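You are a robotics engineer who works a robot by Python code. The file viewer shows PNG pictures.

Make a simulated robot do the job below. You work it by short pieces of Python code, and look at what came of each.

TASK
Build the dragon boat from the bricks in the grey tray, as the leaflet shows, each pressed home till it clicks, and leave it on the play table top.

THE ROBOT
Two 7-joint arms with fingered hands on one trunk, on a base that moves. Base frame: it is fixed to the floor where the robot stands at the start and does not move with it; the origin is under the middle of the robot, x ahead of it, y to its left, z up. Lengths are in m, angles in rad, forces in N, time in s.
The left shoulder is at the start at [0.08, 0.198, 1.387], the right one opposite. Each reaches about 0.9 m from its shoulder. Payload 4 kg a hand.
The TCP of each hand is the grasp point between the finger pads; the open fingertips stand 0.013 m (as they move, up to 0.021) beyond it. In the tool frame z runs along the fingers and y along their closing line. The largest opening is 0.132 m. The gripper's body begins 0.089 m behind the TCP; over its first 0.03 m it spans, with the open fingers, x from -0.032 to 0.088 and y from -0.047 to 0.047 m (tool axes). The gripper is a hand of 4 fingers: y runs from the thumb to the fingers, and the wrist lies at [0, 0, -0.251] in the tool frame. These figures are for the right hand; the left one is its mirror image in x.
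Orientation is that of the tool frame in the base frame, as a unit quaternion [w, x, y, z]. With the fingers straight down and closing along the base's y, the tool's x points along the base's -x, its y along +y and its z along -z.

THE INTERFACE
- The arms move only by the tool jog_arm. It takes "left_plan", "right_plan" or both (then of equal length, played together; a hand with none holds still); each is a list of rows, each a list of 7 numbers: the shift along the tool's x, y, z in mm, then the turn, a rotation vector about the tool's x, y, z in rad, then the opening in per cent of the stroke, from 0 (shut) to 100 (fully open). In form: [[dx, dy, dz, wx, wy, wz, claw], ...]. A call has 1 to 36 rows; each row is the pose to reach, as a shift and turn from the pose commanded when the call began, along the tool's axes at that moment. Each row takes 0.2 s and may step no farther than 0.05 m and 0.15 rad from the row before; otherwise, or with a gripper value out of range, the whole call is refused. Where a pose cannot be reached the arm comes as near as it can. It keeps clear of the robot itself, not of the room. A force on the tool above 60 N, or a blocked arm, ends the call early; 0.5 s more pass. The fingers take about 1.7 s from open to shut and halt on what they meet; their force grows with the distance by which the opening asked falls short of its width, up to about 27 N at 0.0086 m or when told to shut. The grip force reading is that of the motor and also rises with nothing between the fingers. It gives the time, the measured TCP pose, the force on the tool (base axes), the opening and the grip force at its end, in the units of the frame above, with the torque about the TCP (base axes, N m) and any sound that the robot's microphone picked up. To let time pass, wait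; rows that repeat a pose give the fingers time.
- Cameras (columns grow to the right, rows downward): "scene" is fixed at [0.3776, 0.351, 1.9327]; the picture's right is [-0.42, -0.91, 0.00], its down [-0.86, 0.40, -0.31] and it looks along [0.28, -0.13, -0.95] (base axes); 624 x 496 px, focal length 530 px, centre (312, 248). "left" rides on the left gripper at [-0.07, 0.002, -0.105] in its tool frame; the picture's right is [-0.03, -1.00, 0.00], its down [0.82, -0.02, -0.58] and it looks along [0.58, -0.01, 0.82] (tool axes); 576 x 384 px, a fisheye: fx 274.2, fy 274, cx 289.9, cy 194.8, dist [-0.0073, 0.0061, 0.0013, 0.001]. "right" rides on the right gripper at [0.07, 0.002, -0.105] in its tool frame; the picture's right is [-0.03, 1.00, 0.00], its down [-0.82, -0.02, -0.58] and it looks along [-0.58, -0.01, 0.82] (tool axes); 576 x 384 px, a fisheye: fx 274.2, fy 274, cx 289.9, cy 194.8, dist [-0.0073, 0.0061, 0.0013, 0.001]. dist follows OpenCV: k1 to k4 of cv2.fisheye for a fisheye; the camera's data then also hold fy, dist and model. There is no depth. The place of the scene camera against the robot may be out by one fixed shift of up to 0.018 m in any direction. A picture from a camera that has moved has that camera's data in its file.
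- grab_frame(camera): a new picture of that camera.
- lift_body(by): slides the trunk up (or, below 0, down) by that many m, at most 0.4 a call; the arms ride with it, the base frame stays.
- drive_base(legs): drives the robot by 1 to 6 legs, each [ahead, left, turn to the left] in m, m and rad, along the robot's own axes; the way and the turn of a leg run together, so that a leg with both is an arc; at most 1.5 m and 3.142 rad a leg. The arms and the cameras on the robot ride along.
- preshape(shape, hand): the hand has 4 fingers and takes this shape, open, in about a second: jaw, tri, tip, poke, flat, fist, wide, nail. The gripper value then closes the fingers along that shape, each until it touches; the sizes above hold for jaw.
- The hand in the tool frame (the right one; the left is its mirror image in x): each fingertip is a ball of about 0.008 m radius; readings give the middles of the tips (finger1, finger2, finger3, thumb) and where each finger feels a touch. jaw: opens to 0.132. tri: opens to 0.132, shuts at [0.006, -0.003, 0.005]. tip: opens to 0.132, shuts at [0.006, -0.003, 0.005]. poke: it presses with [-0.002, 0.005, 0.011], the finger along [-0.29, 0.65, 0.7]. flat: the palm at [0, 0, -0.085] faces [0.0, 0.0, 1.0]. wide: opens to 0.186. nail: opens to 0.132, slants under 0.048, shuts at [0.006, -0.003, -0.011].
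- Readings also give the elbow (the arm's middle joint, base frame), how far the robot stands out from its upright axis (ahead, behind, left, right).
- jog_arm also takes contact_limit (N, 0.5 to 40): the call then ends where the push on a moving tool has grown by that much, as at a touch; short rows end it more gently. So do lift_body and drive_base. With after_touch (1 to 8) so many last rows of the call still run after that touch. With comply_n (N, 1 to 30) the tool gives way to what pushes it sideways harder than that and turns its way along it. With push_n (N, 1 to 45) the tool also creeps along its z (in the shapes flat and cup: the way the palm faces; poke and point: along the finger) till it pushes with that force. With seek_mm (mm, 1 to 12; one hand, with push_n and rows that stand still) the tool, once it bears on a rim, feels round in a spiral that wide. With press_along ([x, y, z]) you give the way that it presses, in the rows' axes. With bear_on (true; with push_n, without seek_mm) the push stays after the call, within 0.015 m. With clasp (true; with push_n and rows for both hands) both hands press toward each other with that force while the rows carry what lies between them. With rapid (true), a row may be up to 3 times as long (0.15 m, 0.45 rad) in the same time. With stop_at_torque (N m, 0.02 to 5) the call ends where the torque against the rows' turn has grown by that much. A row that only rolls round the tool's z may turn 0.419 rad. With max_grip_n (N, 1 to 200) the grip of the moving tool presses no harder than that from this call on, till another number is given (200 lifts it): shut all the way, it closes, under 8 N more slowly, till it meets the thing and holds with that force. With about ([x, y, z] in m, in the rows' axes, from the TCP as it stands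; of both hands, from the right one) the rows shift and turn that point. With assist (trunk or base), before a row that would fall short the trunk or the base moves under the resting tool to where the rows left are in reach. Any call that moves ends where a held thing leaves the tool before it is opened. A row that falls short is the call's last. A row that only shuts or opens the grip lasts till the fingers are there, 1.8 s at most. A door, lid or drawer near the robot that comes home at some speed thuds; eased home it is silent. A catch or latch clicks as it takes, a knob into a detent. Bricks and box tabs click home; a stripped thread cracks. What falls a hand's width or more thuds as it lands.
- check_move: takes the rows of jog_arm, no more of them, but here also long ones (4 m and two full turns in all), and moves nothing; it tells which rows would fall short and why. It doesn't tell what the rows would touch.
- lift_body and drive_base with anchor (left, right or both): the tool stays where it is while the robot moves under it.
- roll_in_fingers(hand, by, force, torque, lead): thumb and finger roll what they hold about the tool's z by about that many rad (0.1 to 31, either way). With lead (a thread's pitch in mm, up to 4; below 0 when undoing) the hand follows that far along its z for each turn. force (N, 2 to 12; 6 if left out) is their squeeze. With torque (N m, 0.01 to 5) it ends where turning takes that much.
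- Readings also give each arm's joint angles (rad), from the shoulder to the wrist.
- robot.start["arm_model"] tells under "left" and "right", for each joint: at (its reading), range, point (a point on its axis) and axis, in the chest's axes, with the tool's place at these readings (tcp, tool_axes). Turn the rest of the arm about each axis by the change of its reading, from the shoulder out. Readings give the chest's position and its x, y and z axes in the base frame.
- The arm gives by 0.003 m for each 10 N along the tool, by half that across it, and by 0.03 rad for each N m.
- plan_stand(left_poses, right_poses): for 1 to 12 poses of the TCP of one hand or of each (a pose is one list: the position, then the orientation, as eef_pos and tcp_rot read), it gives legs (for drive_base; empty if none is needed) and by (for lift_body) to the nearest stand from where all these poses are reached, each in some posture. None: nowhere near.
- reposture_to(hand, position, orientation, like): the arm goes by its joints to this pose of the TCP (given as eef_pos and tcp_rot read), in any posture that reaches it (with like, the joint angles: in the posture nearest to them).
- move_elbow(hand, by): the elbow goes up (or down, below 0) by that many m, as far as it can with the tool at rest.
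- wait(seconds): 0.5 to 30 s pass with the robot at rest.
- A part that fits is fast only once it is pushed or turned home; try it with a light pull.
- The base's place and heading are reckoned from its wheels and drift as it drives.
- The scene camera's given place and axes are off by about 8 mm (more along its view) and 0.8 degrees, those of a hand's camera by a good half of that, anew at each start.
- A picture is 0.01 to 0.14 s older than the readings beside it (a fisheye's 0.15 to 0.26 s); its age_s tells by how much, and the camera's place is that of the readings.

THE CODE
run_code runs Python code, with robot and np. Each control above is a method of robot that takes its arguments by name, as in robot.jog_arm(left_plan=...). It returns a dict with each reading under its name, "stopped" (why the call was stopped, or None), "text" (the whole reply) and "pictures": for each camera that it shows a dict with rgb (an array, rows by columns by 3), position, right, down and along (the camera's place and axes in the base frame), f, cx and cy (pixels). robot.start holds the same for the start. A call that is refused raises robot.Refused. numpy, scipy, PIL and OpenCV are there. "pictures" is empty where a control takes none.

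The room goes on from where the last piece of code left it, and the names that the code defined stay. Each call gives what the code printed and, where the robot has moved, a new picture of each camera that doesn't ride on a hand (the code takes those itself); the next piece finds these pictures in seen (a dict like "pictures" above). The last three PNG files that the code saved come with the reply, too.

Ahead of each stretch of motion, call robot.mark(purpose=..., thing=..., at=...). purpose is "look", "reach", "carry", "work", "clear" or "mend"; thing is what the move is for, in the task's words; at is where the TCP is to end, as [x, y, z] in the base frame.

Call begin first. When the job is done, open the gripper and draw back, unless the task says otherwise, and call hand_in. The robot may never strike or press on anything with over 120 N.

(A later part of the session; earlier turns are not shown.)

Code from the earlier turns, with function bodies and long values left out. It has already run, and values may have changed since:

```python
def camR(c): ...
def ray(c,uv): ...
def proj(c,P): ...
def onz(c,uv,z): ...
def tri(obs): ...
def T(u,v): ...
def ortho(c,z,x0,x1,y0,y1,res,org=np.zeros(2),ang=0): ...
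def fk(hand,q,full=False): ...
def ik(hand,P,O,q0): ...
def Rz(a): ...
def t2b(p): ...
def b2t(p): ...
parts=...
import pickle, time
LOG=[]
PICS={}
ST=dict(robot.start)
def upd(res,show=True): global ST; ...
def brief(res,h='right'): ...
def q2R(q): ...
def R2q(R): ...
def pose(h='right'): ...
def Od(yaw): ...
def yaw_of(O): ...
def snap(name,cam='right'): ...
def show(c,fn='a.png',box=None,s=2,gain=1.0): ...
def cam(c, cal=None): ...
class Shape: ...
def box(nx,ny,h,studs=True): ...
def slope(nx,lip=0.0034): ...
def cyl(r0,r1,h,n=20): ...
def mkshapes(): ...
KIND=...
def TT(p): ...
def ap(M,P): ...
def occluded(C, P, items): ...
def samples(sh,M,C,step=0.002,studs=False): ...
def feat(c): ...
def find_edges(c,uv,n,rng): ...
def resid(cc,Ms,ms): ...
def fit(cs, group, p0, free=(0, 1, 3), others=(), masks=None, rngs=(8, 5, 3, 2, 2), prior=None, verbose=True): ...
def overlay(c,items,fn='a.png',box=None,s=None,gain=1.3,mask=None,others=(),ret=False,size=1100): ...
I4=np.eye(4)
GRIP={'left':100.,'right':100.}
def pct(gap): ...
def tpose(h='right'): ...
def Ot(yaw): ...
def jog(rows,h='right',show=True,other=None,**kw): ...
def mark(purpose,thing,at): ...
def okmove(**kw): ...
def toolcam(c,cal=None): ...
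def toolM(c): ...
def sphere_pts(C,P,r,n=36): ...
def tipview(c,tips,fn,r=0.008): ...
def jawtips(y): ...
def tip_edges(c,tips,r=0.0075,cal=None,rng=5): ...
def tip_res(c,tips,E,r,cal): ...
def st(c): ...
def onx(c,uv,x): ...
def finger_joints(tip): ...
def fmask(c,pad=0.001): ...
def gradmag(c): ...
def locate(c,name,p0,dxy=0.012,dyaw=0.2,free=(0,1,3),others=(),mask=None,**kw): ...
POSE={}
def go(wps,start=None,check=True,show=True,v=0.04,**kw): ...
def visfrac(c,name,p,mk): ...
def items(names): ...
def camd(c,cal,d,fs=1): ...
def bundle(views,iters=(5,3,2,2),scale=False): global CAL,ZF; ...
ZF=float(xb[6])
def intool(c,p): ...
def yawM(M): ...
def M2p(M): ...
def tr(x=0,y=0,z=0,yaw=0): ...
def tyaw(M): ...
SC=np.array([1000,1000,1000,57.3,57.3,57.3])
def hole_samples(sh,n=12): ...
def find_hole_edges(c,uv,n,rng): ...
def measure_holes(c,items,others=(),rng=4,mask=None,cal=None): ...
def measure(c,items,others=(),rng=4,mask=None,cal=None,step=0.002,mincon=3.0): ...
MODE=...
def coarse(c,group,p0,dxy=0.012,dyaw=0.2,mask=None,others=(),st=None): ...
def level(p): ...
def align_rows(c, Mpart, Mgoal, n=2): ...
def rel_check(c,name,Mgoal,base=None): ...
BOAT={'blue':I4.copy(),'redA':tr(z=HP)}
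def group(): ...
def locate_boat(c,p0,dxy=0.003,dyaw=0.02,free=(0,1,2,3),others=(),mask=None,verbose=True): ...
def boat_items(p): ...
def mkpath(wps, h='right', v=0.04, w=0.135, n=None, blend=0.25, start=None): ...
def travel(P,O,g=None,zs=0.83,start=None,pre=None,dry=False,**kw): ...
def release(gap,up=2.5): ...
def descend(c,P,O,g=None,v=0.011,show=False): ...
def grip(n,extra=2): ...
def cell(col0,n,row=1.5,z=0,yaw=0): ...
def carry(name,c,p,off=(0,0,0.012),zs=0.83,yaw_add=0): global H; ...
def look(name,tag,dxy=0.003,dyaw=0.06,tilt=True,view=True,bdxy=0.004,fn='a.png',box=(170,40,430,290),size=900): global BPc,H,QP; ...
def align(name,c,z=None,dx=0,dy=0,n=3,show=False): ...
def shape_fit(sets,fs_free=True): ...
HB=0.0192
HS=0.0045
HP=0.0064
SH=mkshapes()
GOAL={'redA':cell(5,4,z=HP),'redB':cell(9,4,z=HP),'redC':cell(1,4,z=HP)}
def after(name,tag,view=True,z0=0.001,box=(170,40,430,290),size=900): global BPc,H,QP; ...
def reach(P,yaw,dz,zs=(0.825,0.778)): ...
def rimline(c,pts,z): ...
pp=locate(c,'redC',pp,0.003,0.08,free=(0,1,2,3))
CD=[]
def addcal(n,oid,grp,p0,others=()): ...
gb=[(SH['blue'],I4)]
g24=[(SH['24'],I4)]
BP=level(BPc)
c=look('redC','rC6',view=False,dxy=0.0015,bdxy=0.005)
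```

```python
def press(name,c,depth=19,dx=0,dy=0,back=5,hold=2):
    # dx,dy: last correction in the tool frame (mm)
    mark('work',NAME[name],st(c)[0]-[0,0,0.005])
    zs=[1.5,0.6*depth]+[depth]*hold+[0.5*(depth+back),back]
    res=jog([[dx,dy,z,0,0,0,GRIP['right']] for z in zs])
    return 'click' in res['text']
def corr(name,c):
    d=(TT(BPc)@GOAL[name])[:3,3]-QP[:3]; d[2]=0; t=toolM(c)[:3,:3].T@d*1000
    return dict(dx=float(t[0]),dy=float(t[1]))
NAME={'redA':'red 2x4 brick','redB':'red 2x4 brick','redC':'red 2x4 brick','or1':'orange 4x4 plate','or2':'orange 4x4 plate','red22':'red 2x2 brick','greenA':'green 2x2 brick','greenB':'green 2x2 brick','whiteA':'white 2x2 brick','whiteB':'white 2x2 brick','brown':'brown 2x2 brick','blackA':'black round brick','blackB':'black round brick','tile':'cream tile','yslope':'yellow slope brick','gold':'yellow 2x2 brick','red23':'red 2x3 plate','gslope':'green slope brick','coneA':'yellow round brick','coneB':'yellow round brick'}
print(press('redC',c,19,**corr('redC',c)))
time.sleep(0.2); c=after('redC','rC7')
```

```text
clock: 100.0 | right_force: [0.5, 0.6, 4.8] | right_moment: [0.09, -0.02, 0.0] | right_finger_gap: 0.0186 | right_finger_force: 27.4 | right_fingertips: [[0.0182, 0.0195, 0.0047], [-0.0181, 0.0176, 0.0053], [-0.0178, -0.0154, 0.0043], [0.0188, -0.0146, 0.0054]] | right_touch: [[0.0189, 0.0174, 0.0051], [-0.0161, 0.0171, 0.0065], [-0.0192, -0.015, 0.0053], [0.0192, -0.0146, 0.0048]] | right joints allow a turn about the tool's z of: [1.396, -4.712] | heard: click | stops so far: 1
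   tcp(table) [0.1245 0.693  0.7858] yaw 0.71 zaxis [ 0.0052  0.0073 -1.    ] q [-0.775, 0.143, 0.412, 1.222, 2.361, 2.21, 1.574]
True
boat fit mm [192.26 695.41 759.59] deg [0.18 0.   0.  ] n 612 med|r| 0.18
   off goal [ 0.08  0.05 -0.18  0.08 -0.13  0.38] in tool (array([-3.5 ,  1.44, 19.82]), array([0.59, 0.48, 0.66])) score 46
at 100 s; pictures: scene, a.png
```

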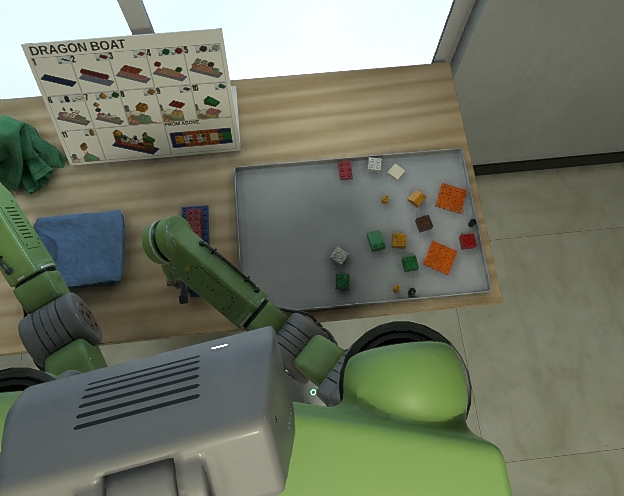

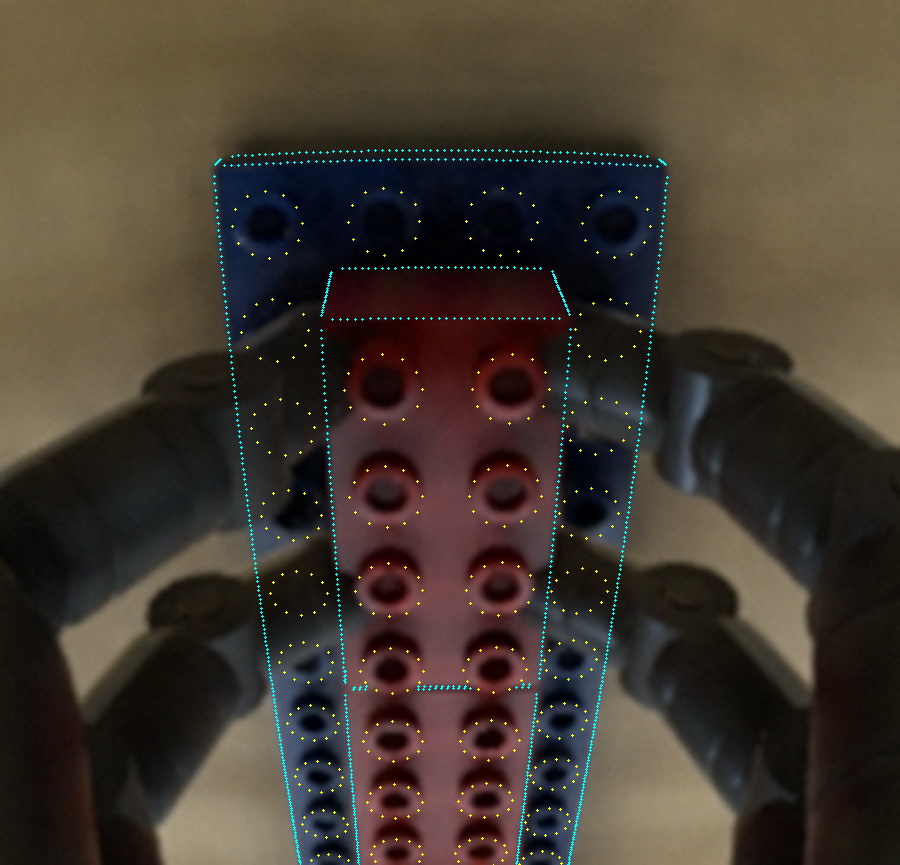

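```python
def let_go(gap,up=(2,3,5)):
    g=pct(gap); mark('clear',NAME.get(LAST,LAST),tpose()[0]+[0,0,0.04])
    return jog([[0,0,-up[0],0,0,0,GRIP['right']]]+[[0,0,-u,0,0,0,g] for u in up[1:]],show=False)
def commit(name):
    global BP
    BOAT[name]=GOAL[name]; BP=level(BPc); BP[2]=0.7595; INTRAY.discard(name)
INTRAY=set(parts)-{'blue','redA','redB'}
LAST='redC'; commit('redC')
POSE['greenA']=np.array([0.086,0.357,ZF,np.radians(-15),0,0])
def box_dist(sh,M,P):
    q=ap(np.linalg.inv(M),P); top=sh.h+(HS if len(sh.studs) else 0); hx,hy=sh.V[:,:2].max(0)
    if sh.rnd: d=np.c_[np.hypot(q[:,0],q[:,1])-hx,q[:,2]-top]
    else:
        d=np.c_[np.abs(q[:,0])-hx,np.abs(q[:,1])-hy,q[:,2]-sh.h]
        d2=np.c_[np.abs(q[:,0])-hx+0.003,np.abs(q[:,1])-hy+0.003,q[:,2]-top]
        f=lambda d:np.linalg.norm(np.maximum(d,0),axis=1)+np.minimum(d.max(1),0)
        return np.minimum(f(d),f(d2))
    return np.linalg.norm(np.maximum(d,0),axis=1)+np.minimum(d.max(1),0)
def finger_spheres(tips):
    S=[]
    for tip in tips:
        J=finger_joints(tip); J[0]=(J[0][0],0.008); J[1]=(J[1][0],0.0095)
        for (a,ra),(b,rb) in zip(J[:2],J[1:3]):
            for t in np.linspace(0,1,5): S.append([*(a+(b-a)*t),ra+(rb-ra)*t])
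        for dx in(-0.004,0.004): S.append([tip[0]+dx,tip[1]+np.sign(tip[1])*0.0015,tip[2]+0.008,0.0015])
    return np.array(S)
WALL=(0.029,0.389,0.023,0.584,0.781)
def clearance(P,yaw,tips,skip=(),its=None):
    S=finger_spheres(tips); W=S[:,:3]@Ot(yaw).T+P; out={}
    if its is None:
        for k in INTRAY-set(skip): out[k]=(box_dist(SH[KIND[k]],TT(POSE[k]),W)-S[:,3]).min()
        dw=np.minimum.reduce([W[:,0]-WALL[0],WALL[1]-W[:,0],W[:,1]-WALL[2],WALL[3]-W[:,1]]); dw=np.where(dw<0,np.maximum(-dw-0.004,0),dw)
        out['wall']=(np.hypot(dw,np.maximum(W[:,2]-WALL[4],0))-S[:,3]).min()
    else:
        for k,M in its.items(): out[k]=(box_dist(SH[KIND[k]],M,W)-S[:,3]).min()
    return [(k,round(v*1000,1)) for k,v in sorted(out.items(),key=lambda a:a[1])[:2]]
for k in('or1','or2'):
    for j in range(4):
        yw=(POSE[k][3]+j*np.pi/2+np.pi)%(2*np.pi)-np.pi
        print(k,round(np.degrees(yw)),clearance(POSE[k][:3]+[0,0,0.0143],yw,jawtips(0.044),[k]))
GOAL['or1']=cell(3,4,z=HP+HB); GOAL['or2']=cell(7,4,z=HP+HB)
res=let_go(0.044); print(ST['right_finger_gap'],ST['right_force'])
```

```text
or1 -119 [('red22', np.float64(6.9)), ('greenB', np.float64(11.9))]
or1 -29 [('greenB', np.float64(0.9)), ('red22', np.float64(15.5))]
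or1 61 [('red22', np.float64(6.9)), ('greenB', np.float64(11.9))]
or1 151 [('greenB', np.float64(0.9)), ('red22', np.float64(15.5))]
or2 -113 [('wall', np.float64(3.3)), ('brown', np.float64(23.0))]
or2 -23 [('wall', np.float64(-8.4)), ('yslope', np.float64(3.9))]
or2 67 [('wall', np.float64(3.3)), ('brown', np.float64(23.0))]
or2 157 [('wall', np.float64(-8.4)), ('yslope', np.float64(3.9))]
0.0311 [0.0, 0.6, 0.0]
at 101 s; pictures: scene
```

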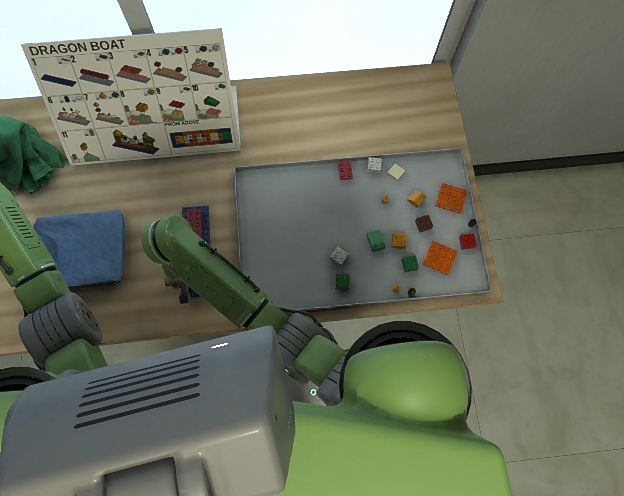

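```python
def hover(name,yaw,gap,off=(0,0),h=0.055,zs=0.828,tag=None,dxy=0.008,dyaw=0.08,view=True,box=(100,0,480,330)):
    # off: TCP offset from the part's middle along the hand's heading and to its left
    global PP
    P=POSE[name][:3]+Rz(yaw)@[off[0],off[1],0]+[0,0,h]; mark('reach',NAME[name],P-[0,0,h-0.019])
    travel(P,Ot(yaw),pct(gap),zs=zs,show=False); time.sleep(0.2)
    c=snap(tag or name+'_0'); sh=SH[KIND[name]]
    PP=locate(c,name,POSE[name],dxy,0 if sh.rnd else dyaw,free=(0,1) if sh.rnd else (0,1,3)); PP=locate(c,name,PP,0,free=(0,1,2) if sh.rnd else (0,1,2,3),prior=[1,1,0.002,1,1,1])
    print(intool(c,PP),'gap',ST['right_finger_gap'],'q',ST['right_joint angles'])
    if view: overlay(c,[(sh,TT(PP))],'a.png',gain=1.4,box=box,size=1000)
    return c
POSE['or1'][3]+=np.pi; POSE['or1'][3]=(POSE['or1'][3]+np.pi)%(2*np.pi)-np.pi; print(np.degrees(POSE['or1'][3]))
c=hover('or1',POSE['or1'][3],0.071)
```

```text
61.21064035017886
or1 fit mm [120.55 125.63 763.49] deg [60.31  0.    0.  ] n 341 med|r| 0.14
or1 fit mm [120.53 125.57 763.62] deg [60.31  0.    0.  ] n 338 med|r| 0.14
(array([ 1.23,  4.45, 53.61]), array([0.27, 0.01, 0.91])) gap 0.0698 q [0.688, -0.255, 0.956, 1.101, 2.321, 2.269, -0.981]
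at 105 s; pictures: scene, a.png
```

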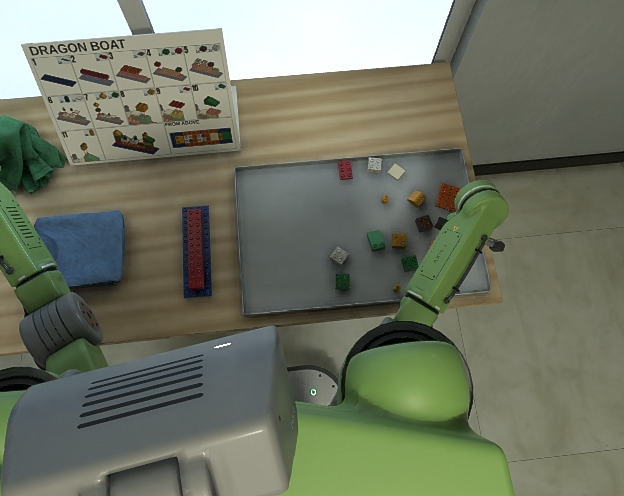

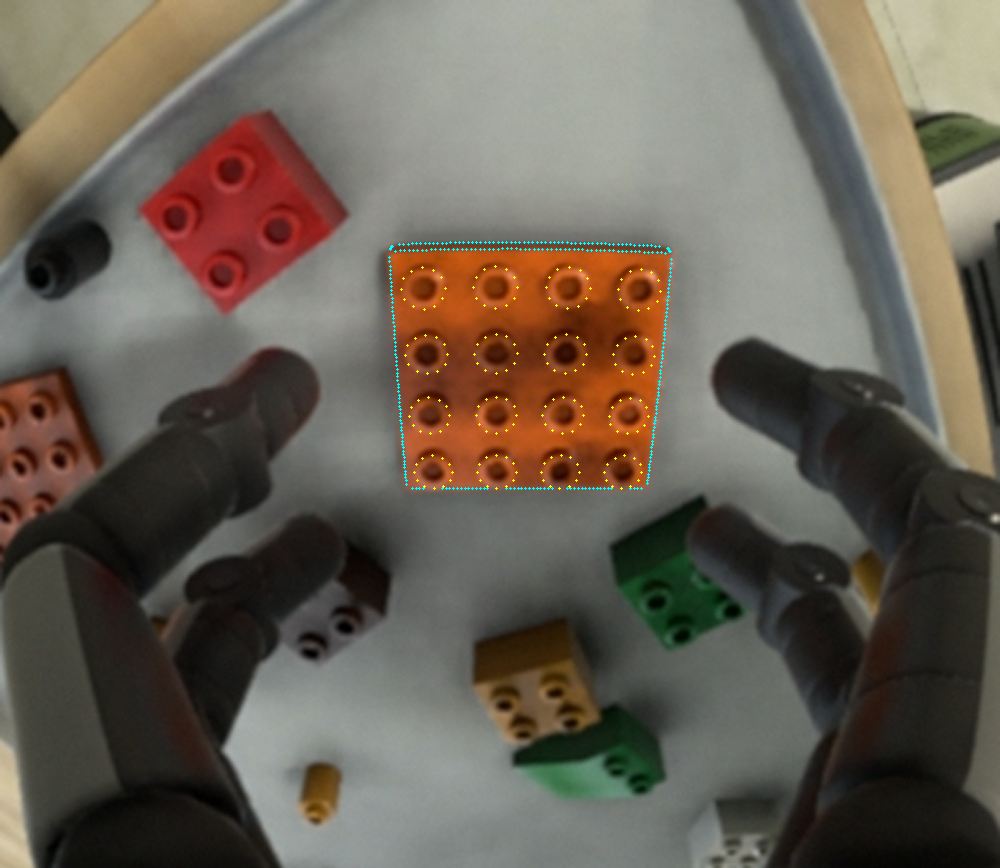

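```python
for k in('red22','blackB','greenB','gold'): POSE[k]=locate(c,k,POSE[k],0.007,0 if KIND[k]=='rnd' else 0.06,free=(0,1) if KIND[k]=='rnd' else (0,1,3))
res=descend(c,ap(TT(PP),[0,0,0.017]),Ot(PP[3]))
c=snap('or1_1'); PP=locate(c,'or1',PP,0.003,0.02,free=(0,1,2,3)); t,_=intool(c,PP); print(t,_)
g=GRIP['right']
res=jog([[t[0]*0.7,t[1],max(0,t[2]-14.3)+1.5,0,0,0,g]]*4,push_n=7)
c=snap('or1_2'); PP=locate(c,'or1',PP,0.003,0.02,free=(0,1,2,3)); print(intool(c,PP))
res=jog([[0,0,0,0,0,0,0]]*4,max_grip_n=7)
time.sleep(0.2); c=snap('or1_3'); PP=locate(c,'or1',PP,0.003,0.06,free=(0,1,2,3)); print(intool(c,PP))
overlay(c,[(SH['44'],TT(PP))],'a.png',gain=1.4,box=(150,60,450,280),size=1100)
```

```text
red22 fit mm [152.9   56.58 763.49] deg [-87.28   0.     0.  ] n 141 med|r| 0.18
blackB fit mm [198.35  37.23 763.49] deg [-47.21   0.     0.  ] n 54 med|r| 0.34
greenB fit mm [109.82 199.27 763.49] deg [-85.   0.   0.] n 78 med|r| 0.25
gold fit mm [167.47 217.   763.49] deg [-98.76   0.     0.  ] n 141 med|r| 0.23
or1 fit mm [122.57 124.97 762.21] deg [60.48  0.    0.  ] n 335 med|r| 0.2
[ 0.7  -0.43 17.89] [-0.1   0.07  0.04]
clock: 107.5 | right_force: [-1.0, 0.4, 9.3] | right_mean force: [-0.34, 0.38, 10.28] | right_moment: [0.26, 0.26, -0.01] | right_finger_gap: 0.0708 | right_finger_force: 0.1 | right_fingertips: [[0.0184, 0.0436, 0.005], [-0.0186, 0.0441, 0.0054], [-0.018, -0.0439, 0.0046], [0.0196, -0.0431, 0.0045]] | right_touch: [[0.0184, 0.0468, 0.0137], [-0.0179, 0.0459, 0.014], -, -] | right joints allow a turn about the tool's z of: [4.014, -2.269] | stops so far: 1
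   tcp(table) [0.1211 0.1217 0.7778] yaw 60.23 zaxis [ 0.0012  0.0026 -1.    ] q [0.693, -0.222, 0.838, 1.1, 2.41, 2.129, -0.885]
or1 fit mm [120.95 124.39 764.15] deg [60.42  0.    0.  ] n 339 med|r| 0.17
(array([ 0.39,  1.59, 14.32]), array([0.11, 0.05, 0.06]))
clock: 109.2 | right_force: [-0.3, 0.3, 10.0] | right_mean force: [-0.14, 0.39, 8.92] | right_moment: [0.01, 0.15, 0.06] | right_finger_gap: 0.046 | right_finger_force: 6.9 | right_fingertips: [[0.0184, 0.0327, 0.0053], [-0.0186, 0.0315, 0.0055], [-0.0177, -0.0313, 0.0051], [0.0182, -0.0278, 0.0042]] | right_touch: [[0.0191, 0.0331, 0.0129], [-0.0186, 0.0315, 0.0118], [-0.0186, -0.0307, 0.0127], -] | right joints allow a turn about the tool's z of: [4.014, -2.269] | stops so far: 1
   tcp(table) [0.1222 0.1232 0.7798] yaw 60.34 zaxis [ 0.0054 -0.0086 -0.9999] q [0.691, -0.229, 0.84, 1.114, 2.412, 2.121, -0.878]
or1 fit mm [122.11 124.69 764.11] deg [60.53  0.    0.  ] n 225 med|r| 0.22
(array([-0.01,  1.09, 16.9 ]), array([-0.56, -0.19,  0.08]))
at 109 s; pictures: scene, a.png
```

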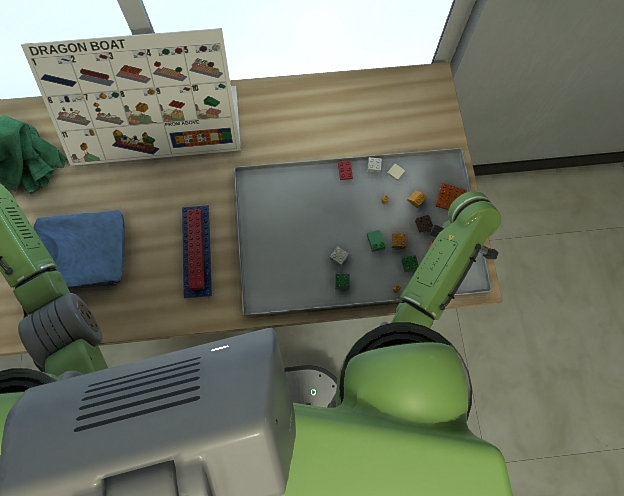

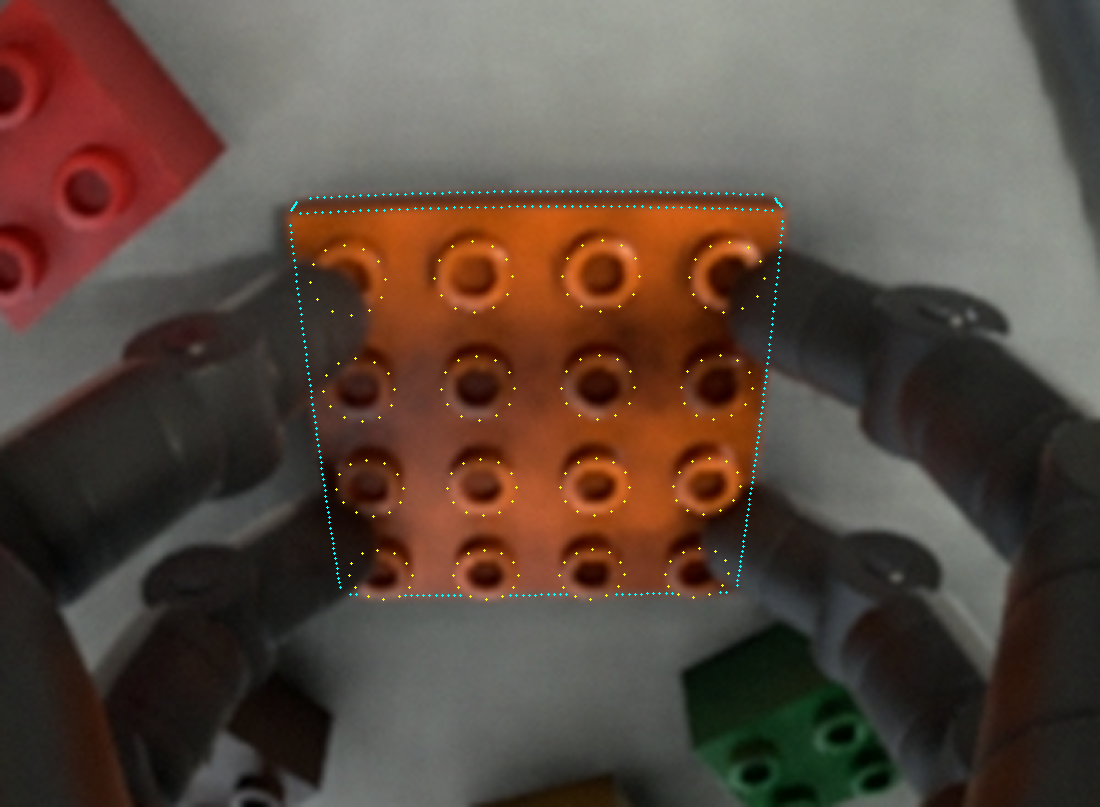

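```python
mark('carry','orange 4x4 plate',(TT(BP)@GOAL['or1'])[:3,3]+[0,0,0.016])
res=jog([[0,0,-z,0,0,0,0] for z in(2,4,7,11,15)])
time.sleep(0.3); c=snap('or1_4'); PP0=PP.copy()
for dz in(0,0.005,0.009):
    q=locate(c,'or1',PP+[0,0,dz,0,0,0],0.003,0.06,free=(0,1,2,3)); q=locate(c,'or1',q,0,free=(0,1,2,3,4,5)); print(intool(c,q))
overlay(c,[(SH['44'],TT(q))],'a.png',gain=1.4,box=(150,60,450,280),size=1100)
```

```text
clock: 110.7 | right_force: [0.3, -0.4, -1.2] | right_moment: [0.01, -0.01, 0.01] | right_finger_gap: 0.0432 | right_finger_force: 7.2 | right_fingertips: [[0.0174, 0.0306, 0.0055], [-0.0182, 0.03, 0.005], [-0.0179, -0.0323, 0.0047], [0.018, -0.0247, 0.0041]] | right_touch: [[0.0182, 0.0311, 0.0139], [-0.0184, 0.0309, 0.0129], [-0.0179, -0.033, 0.0145], [0.0208, -0.0276, 0.009]] | right joints allow a turn about the tool's z of: [4.014, -2.269] | stops so far: 1
   tcp(table) [0.1219 0.1231 0.7886] yaw 60.34 zaxis [ 0.0019  0.0007 -1.    ] q [0.695, -0.241, 0.871, 1.115, 2.388, 2.166, -0.908]
or1 fit mm [123.27 125.16 768.53] deg [60.96  0.    0.  ] n 151 med|r| 0.38
or1 fit mm [123.96 126.16 766.24] deg [60.97  2.57 -1.5 ] n 169 med|r| 0.32
(array([-2.34, -0.47, 22.52]), array([ 0.  , -2.95, -0.5 ]))
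or1 fit mm [122.04 122.47 771.67] deg [60.99  0.    0.  ] n 198 med|r| 0.19
or1 fit mm [122.33 122.99 770.97] deg [61.    1.06 -0.73] n 197 med|r| 0.12
(array([ 1.22, -0.62, 17.78]), array([ 0.08, -1.25, -0.53]))
or1 fit mm [122.05 122.49 771.65] deg [61.  0.  0.] n 197 med|r| 0.19
or1 fit mm [122.32 122.98 770.99] deg [60.99  1.05 -0.73] n 196 med|r| 0.12
(array([ 1.23, -0.62, 17.77]), array([ 0.08, -1.25, -0.52]))
at 111 s; pictures: scene, a.png
```

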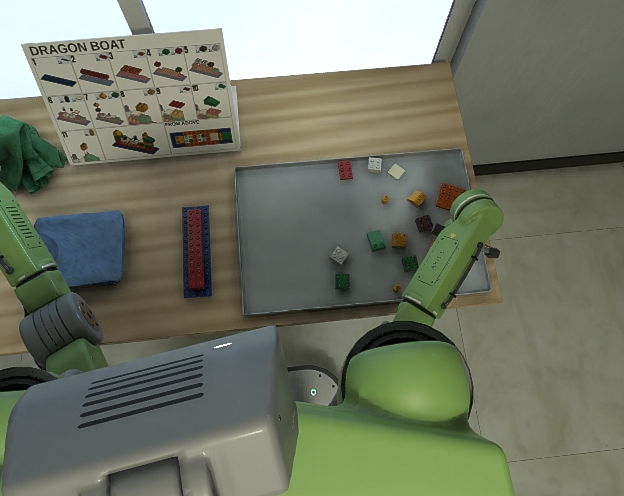

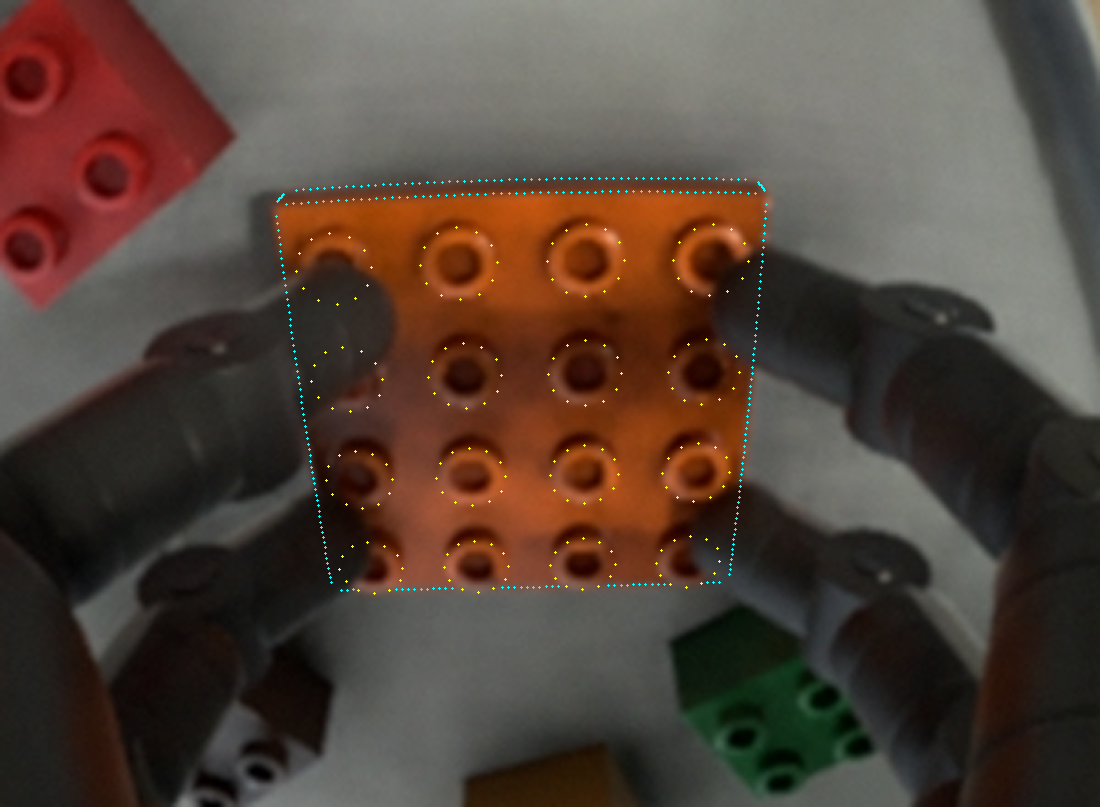

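```python
PP=q
res=upd(robot.wait(seconds=1.0))
c=snap('or1_5'); q=locate(c,'or1',PP,0.002,0.02,free=(0,1,2,3)); q=locate(c,'or1',q,0,free=(0,1,2,3,4,5)); print(intool(c,q)); PP=q
```

```text
clock: 111.7 | right_force: [0.1, 0.5, 0.1] | right_mean force: [-0.21, -0.01, -0.06] | right_moment: [0.0, 0.0, 0.05] | right_finger_gap: 0.0432 | right_finger_force: 6.2 | right_fingertips: [[0.0174, 0.0306, 0.0055], [-0.0182, 0.03, 0.005], [-0.0179, -0.0323, 0.0047], [0.018, -0.0247, 0.0041]] | right_touch: [[0.0183, 0.0309, 0.0137], [-0.0189, 0.0315, 0.0138], [-0.018, -0.0327, 0.0135], [0.02, -0.027, 0.0083]] | stops so far: 1
   tcp(table) [0.122  0.1234 0.7887] yaw 60.34 zaxis [ 0.0019  0.0007 -1.    ] q [0.693, -0.241, 0.871, 1.117, 2.388, 2.166, -0.908]
or1 fit mm [122.5  123.2  770.97] deg [60.98  1.05 -0.73] n 199 med|r| 0.13
or1 fit mm [122.48 123.19 770.99] deg [61.02  1.08 -0.59] n 199 med|r| 0.13
(array([ 1.23, -0.59, 17.79]), array([-0.06, -1.18, -0.55]))
at 112 s; pictures: scene
```

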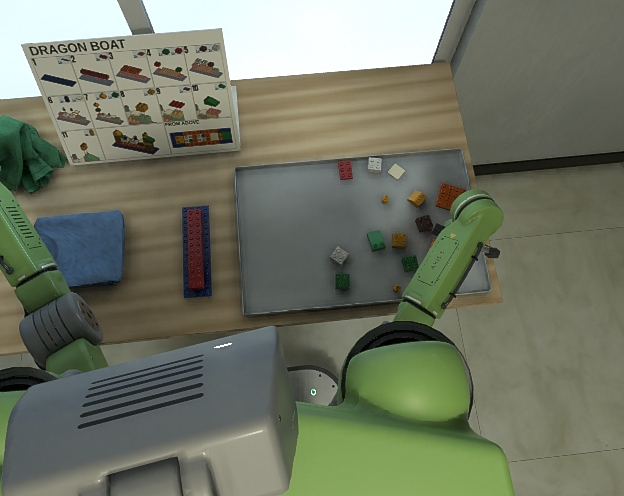

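```python
res=carry('or1',c,PP,off=(0,0,0.012),zs=0.828)
time.sleep(0.2); c=look('or1','or1_6',box=(150,0,450,300),bdxy=0.007)
```

```text
target yaw -0.4
clock: 115.9 | right_force: [-0.1, 0.1, 0.0] | right_moment: [0.0, 0.02, -0.01] | right_finger_gap: 0.0431 | right_finger_force: 7.0 | right_fingertips: [[0.0177, 0.0293, 0.0046], [-0.0182, 0.03, 0.005], [-0.0179, -0.0323, 0.0047], [0.018, -0.0247, 0.0041]] | right_touch: [[0.0177, 0.0297, 0.0147], [-0.0204, 0.0316, 0.0144], [-0.0176, -0.0327, 0.0138], [0.0209, -0.028, 0.0104]] | right joints allow a turn about the tool's z of: [1.571, -4.712] | stops so far: 1
   tcp(table) [0.1614 0.6957 0.8158] yaw -0.57 zaxis [ 0.0072 -0.0053 -1.    ] q [-0.73, 0.271, 0.365, 1.192, 2.292, 2.3, 1.492]
or1 fit mm [160.4  695.25 797.45] deg [ 0.31 -0.04 -1.83] n 211 med|r| 0.13
boat fit mm [191.44 693.59 759.85] deg [0.34 0.   0.  ] n 686 med|r| 0.17
   off goal [ 0.61  1.84 12.   -0.02 -0.05 -1.83] in tool (array([ 1.17, -0.83, 17.82]), array([-0.18, -1.46, -0.7 ]))
at 116 s; pictures: scene, a.png
```

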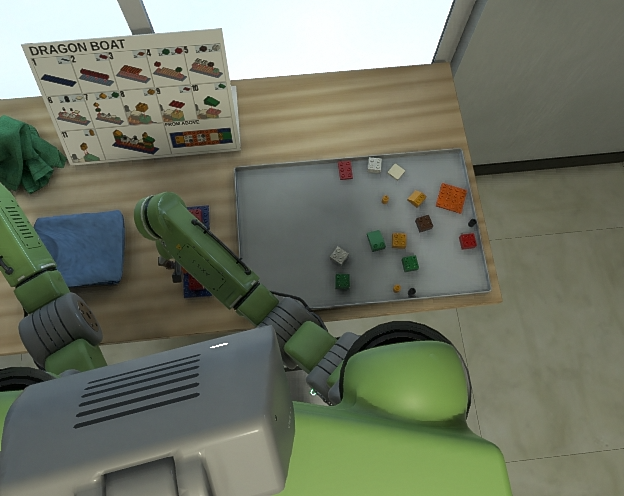

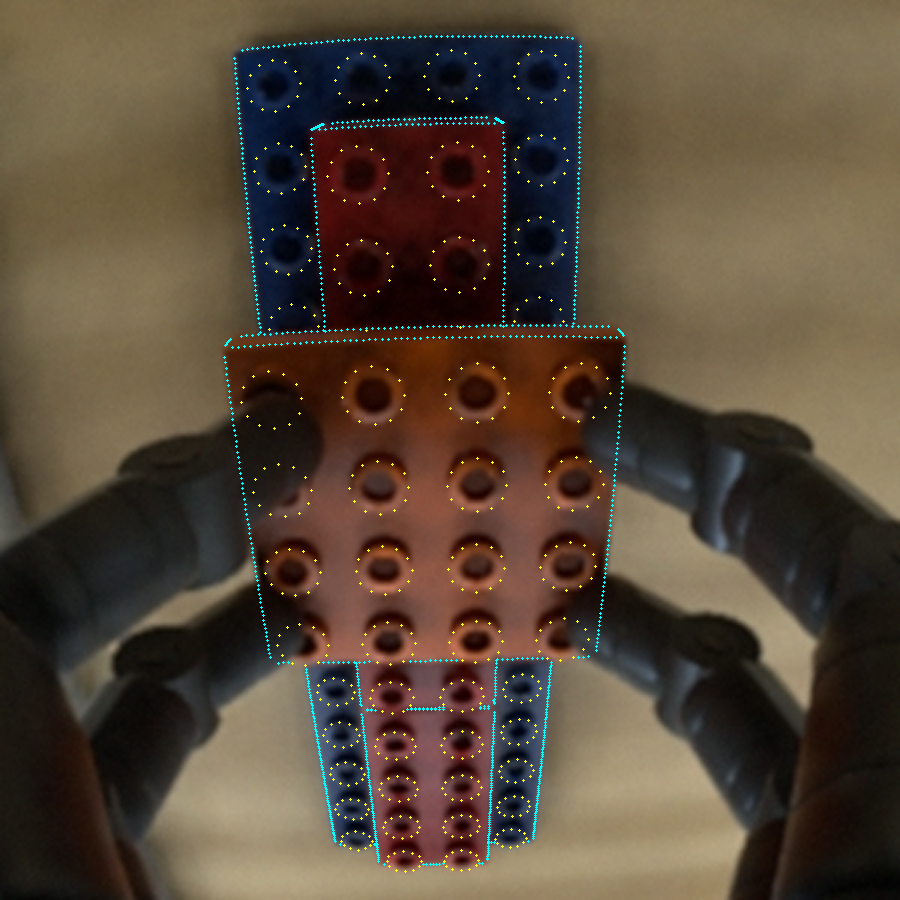

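```python
BP=level(BPc); BP[2]=0.7595
res=align('or1',c,z=HS+0.0012,n=3)
time.sleep(0.2); c=look('or1','or1_7',view=False,dxy=0.0015,bdxy=0.004)
cr=corr('or1',c); print(cr)
if np.hypot(cr['dx'],cr['dy'])<1.3:
    print(press('or1',c,22,back=8,**cr))
    time.sleep(0.2); c=after('or1','or1_8',box=(150,0,450,300))
```

```text
or1 fit mm [160.29 694.2  790.2 ] deg [ 0.36  0.   -1.85] n 212 med|r| 0.13
boat fit mm [191.7  693.28 758.76] deg [0.37 0.   0.  ] n 683 med|r| 0.18
   off goal [ 0.23  1.13  5.85 -0.01 -0.01 -1.85] in tool (array([ 1.16, -0.82, 17.85]), array([-0.17, -1.49, -0.71]))
{'dx': 0.21558519709480725, 'dy': -1.131959898939958}
clock: 118.3 | right_force: [-0.8, 0.8, 5.3] | right_moment: [0.07, 0.22, -0.02] | right_finger_gap: 0.044 | right_finger_force: 6.9 | right_fingertips: [[0.0177, 0.0293, 0.0046], [-0.0182, 0.03, 0.005], [-0.0178, -0.0332, 0.0052], [0.018, -0.0247, 0.0041]] | right_touch: [[0.0193, 0.0299, 0.0121], [-0.0176, 0.0302, 0.0134], [-0.0183, -0.0341, 0.0134], [0.0217, -0.0278, 0.0097]] | right joints allow a turn about the tool's z of: [1.396, -4.712] | stops so far: 1
   tcp(table) [0.1623 0.6955 0.8033] yaw -0.55 zaxis [ 0.001  -0.0062 -1.    ] q [-0.726, 0.281, 0.332, 1.182, 2.328, 2.25, 1.52]
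False
boat fit mm [191.87 693.25 760.79] deg [0.28 0.   0.  ] n 730 med|r| 0.17
   off goal [ 0.31  0.1  -0.23 -0.06  0.26 -0.81] in tool (array([ 1.36, -1.84, 17.28]), array([-0.42, -0.72, -0.63])) score 123
at 118 s; pictures: scene, a.png
```

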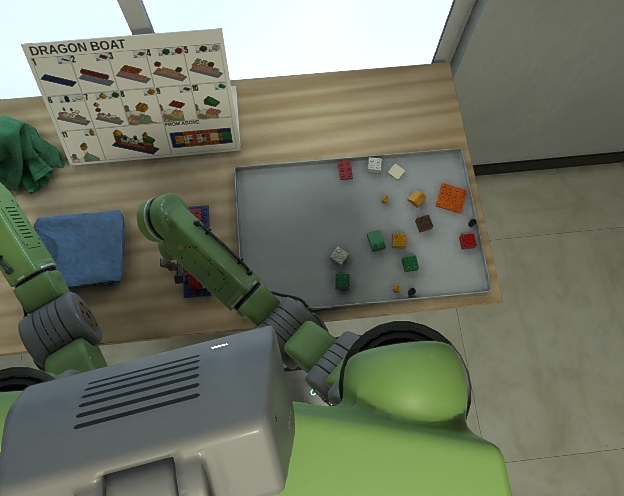

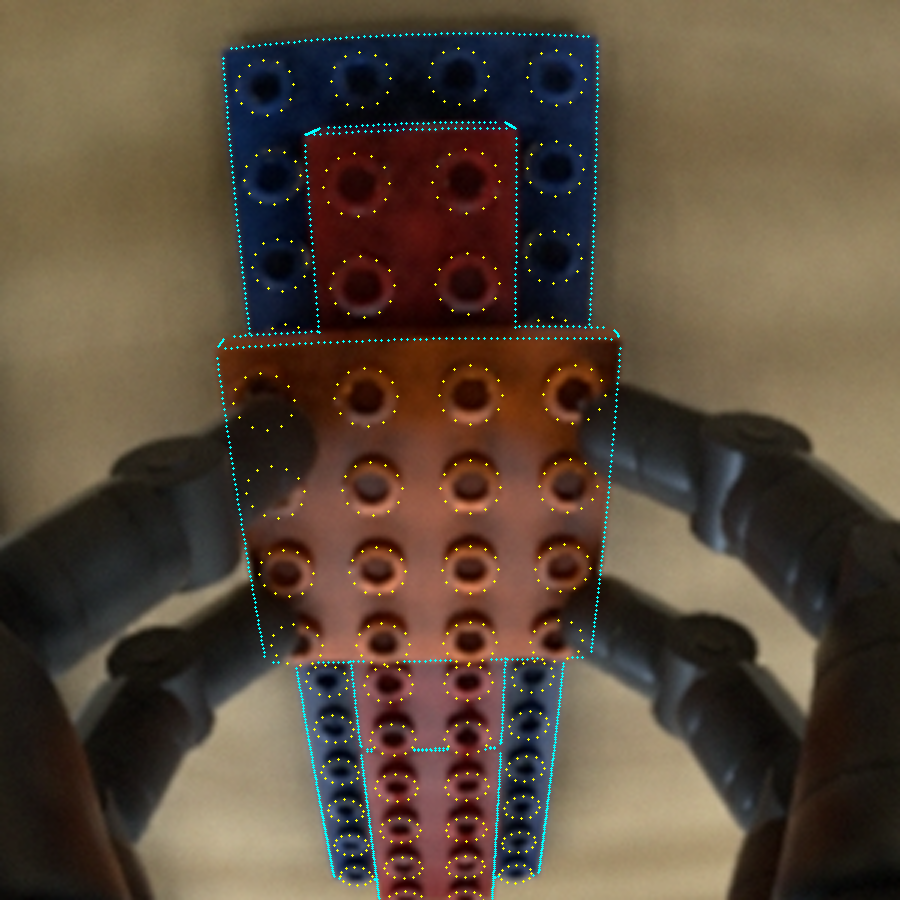

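```python
print([l for l in LOG[-1].split('\n') if not l.startswith(('left','right_'))])
print([('click' in l) for l in LOG[-4:]])
LAST='or1'; res=let_go(0.074,up=(2,3,4)); print(ST['right_finger_gap'],ST['right_force'],'click' in res['text'])
time.sleep(0.4); c=after('or1','or1_9',box=(150,0,450,300))
```

```text
['clock: 118.3', "right joints allow a turn about the tool's z of: [1.396, -4.712]", 'trunk travel left (down, up): [-0.713, 0.127]', 'robot x, y, heading: [0.3492, 0.4727, -0.308]', 'stands out: [0.586, 0.275, 0.589, 0.291]', 'chest position: [0.3533, 0.4764, 1.3013]', 'chest axes: [[0.953, -0.3028, -0.0021], [0.3028, 0.9531, -0.0016], [0.0025, 0.0009, 1.0]]', 'stops so far: 1']
[False, False, False, False]
0.0759 [-0.7, -1.0, 0.2] False
boat fit mm [190.29 692.15 760.22] deg [0.26 0.   0.  ] n 732 med|r| 0.16
   off goal [ 0.19  0.1  -0.12 -0.05  0.33 -0.67] in tool (array([ 1.74, -0.72, 17.41]), array([-0.52, -0.26, -0.59])) score 195
at 119 s; pictures: scene, a.png
```

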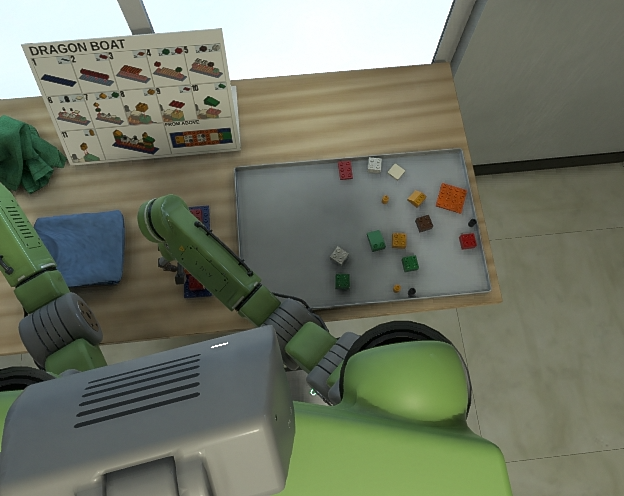

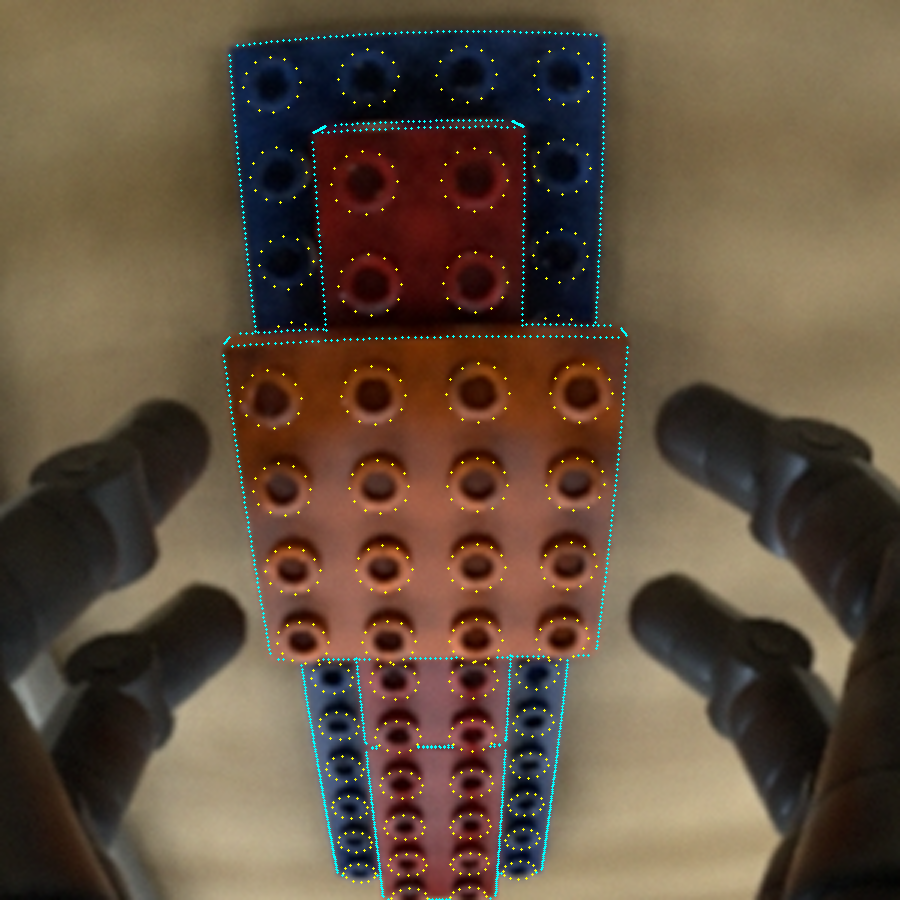

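```python
def seat(c,name,modes=('holes','both')):
    global MODE
    sh=SH[KIND[name]]; mk=fmask(c); G=[(SH[KIND[k]],M) for k,M in BOAT.items() if k!=name]
    for MODE in modes:
        b=fit(c,G,BPc,free=(0,1,2,3,4,5),rngs=(2,2),masks=mk,others=[(sh,TT(BPc)@GOAL[name])],verbose=False)
        q=fit(c,[(sh,I4)],M2p(TT(b)@GOAL[name]),free=(0,1,2,3,4,5),rngs=(2,2,2),masks=mk,others=[(s,TT(b)@M) for s,M in G],verbose=False)
        print(MODE,'boat',(b*SC).round(2),'part off',(M2p(np.linalg.inv(TT(b)@GOAL[name])@TT(q))*SC).round(2))
    MODE='both'
seat(c,'or1'); seat(snap('or1_10'),'or1')
show(c,'a.png',box=(215,90,370,150),s=8,gain=2.5)
```

```text
holes boat [190.3  692.08 760.23   0.23  -0.29  -0.03] part off [ 0.18  0.01 -0.14  0.01  0.59 -0.46]
both boat [190.29 692.12 760.22   0.26  -0.17  -0.01] part off [ 0.2   0.06 -0.11 -0.04  0.5  -0.67]
holes boat [190.32 692.08 760.2    0.23  -0.29  -0.05] part off [ 0.15  0.01 -0.09 -0.02  0.54 -0.43]
both boat [190.29 692.12 760.22   0.25  -0.16  -0.01] part off [ 0.19  0.05 -0.11 -0.07  0.47 -0.69]
at 119 s; pictures: a.png
```

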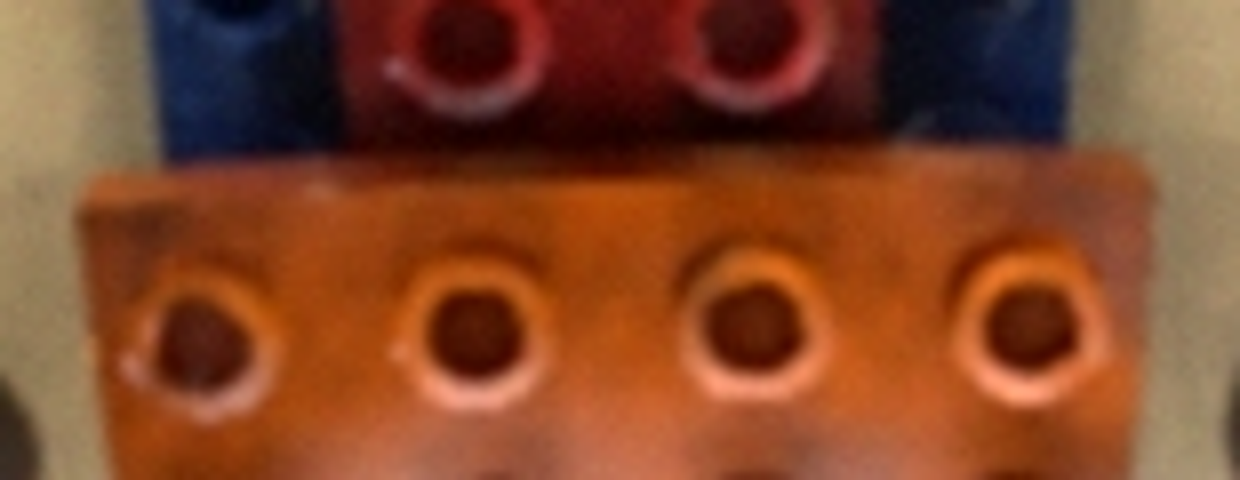

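```python
commit('or1')
POSE['or2'][3]=(POSE['or2'][3]+2*np.pi)%(2*np.pi)-np.pi; print(np.degrees(POSE['or2'][3]))
POSE['or2'][:2]+=[-0.003,0.003]
c=hover('or2',POSE['or2'][3],0.070,zs=0.832)
```

```text
66.87209822624243
or2 fit mm [269.09  72.8  763.49] deg [67.04  0.    0.  ] n 347 med|r| 0.31
or2 fit mm [268.91  72.21 764.76] deg [67.  0.  0.] n 320 med|r| 0.12
(array([ 2.25,  1.1 , 54.46]), array([ 0.24, -0.08, -0.11])) gap 0.0716 q [0.593, 0.511, 0.428, 0.693, 2.478, 2.0, -0.827]
at 124 s; pictures: scene, a.png
```

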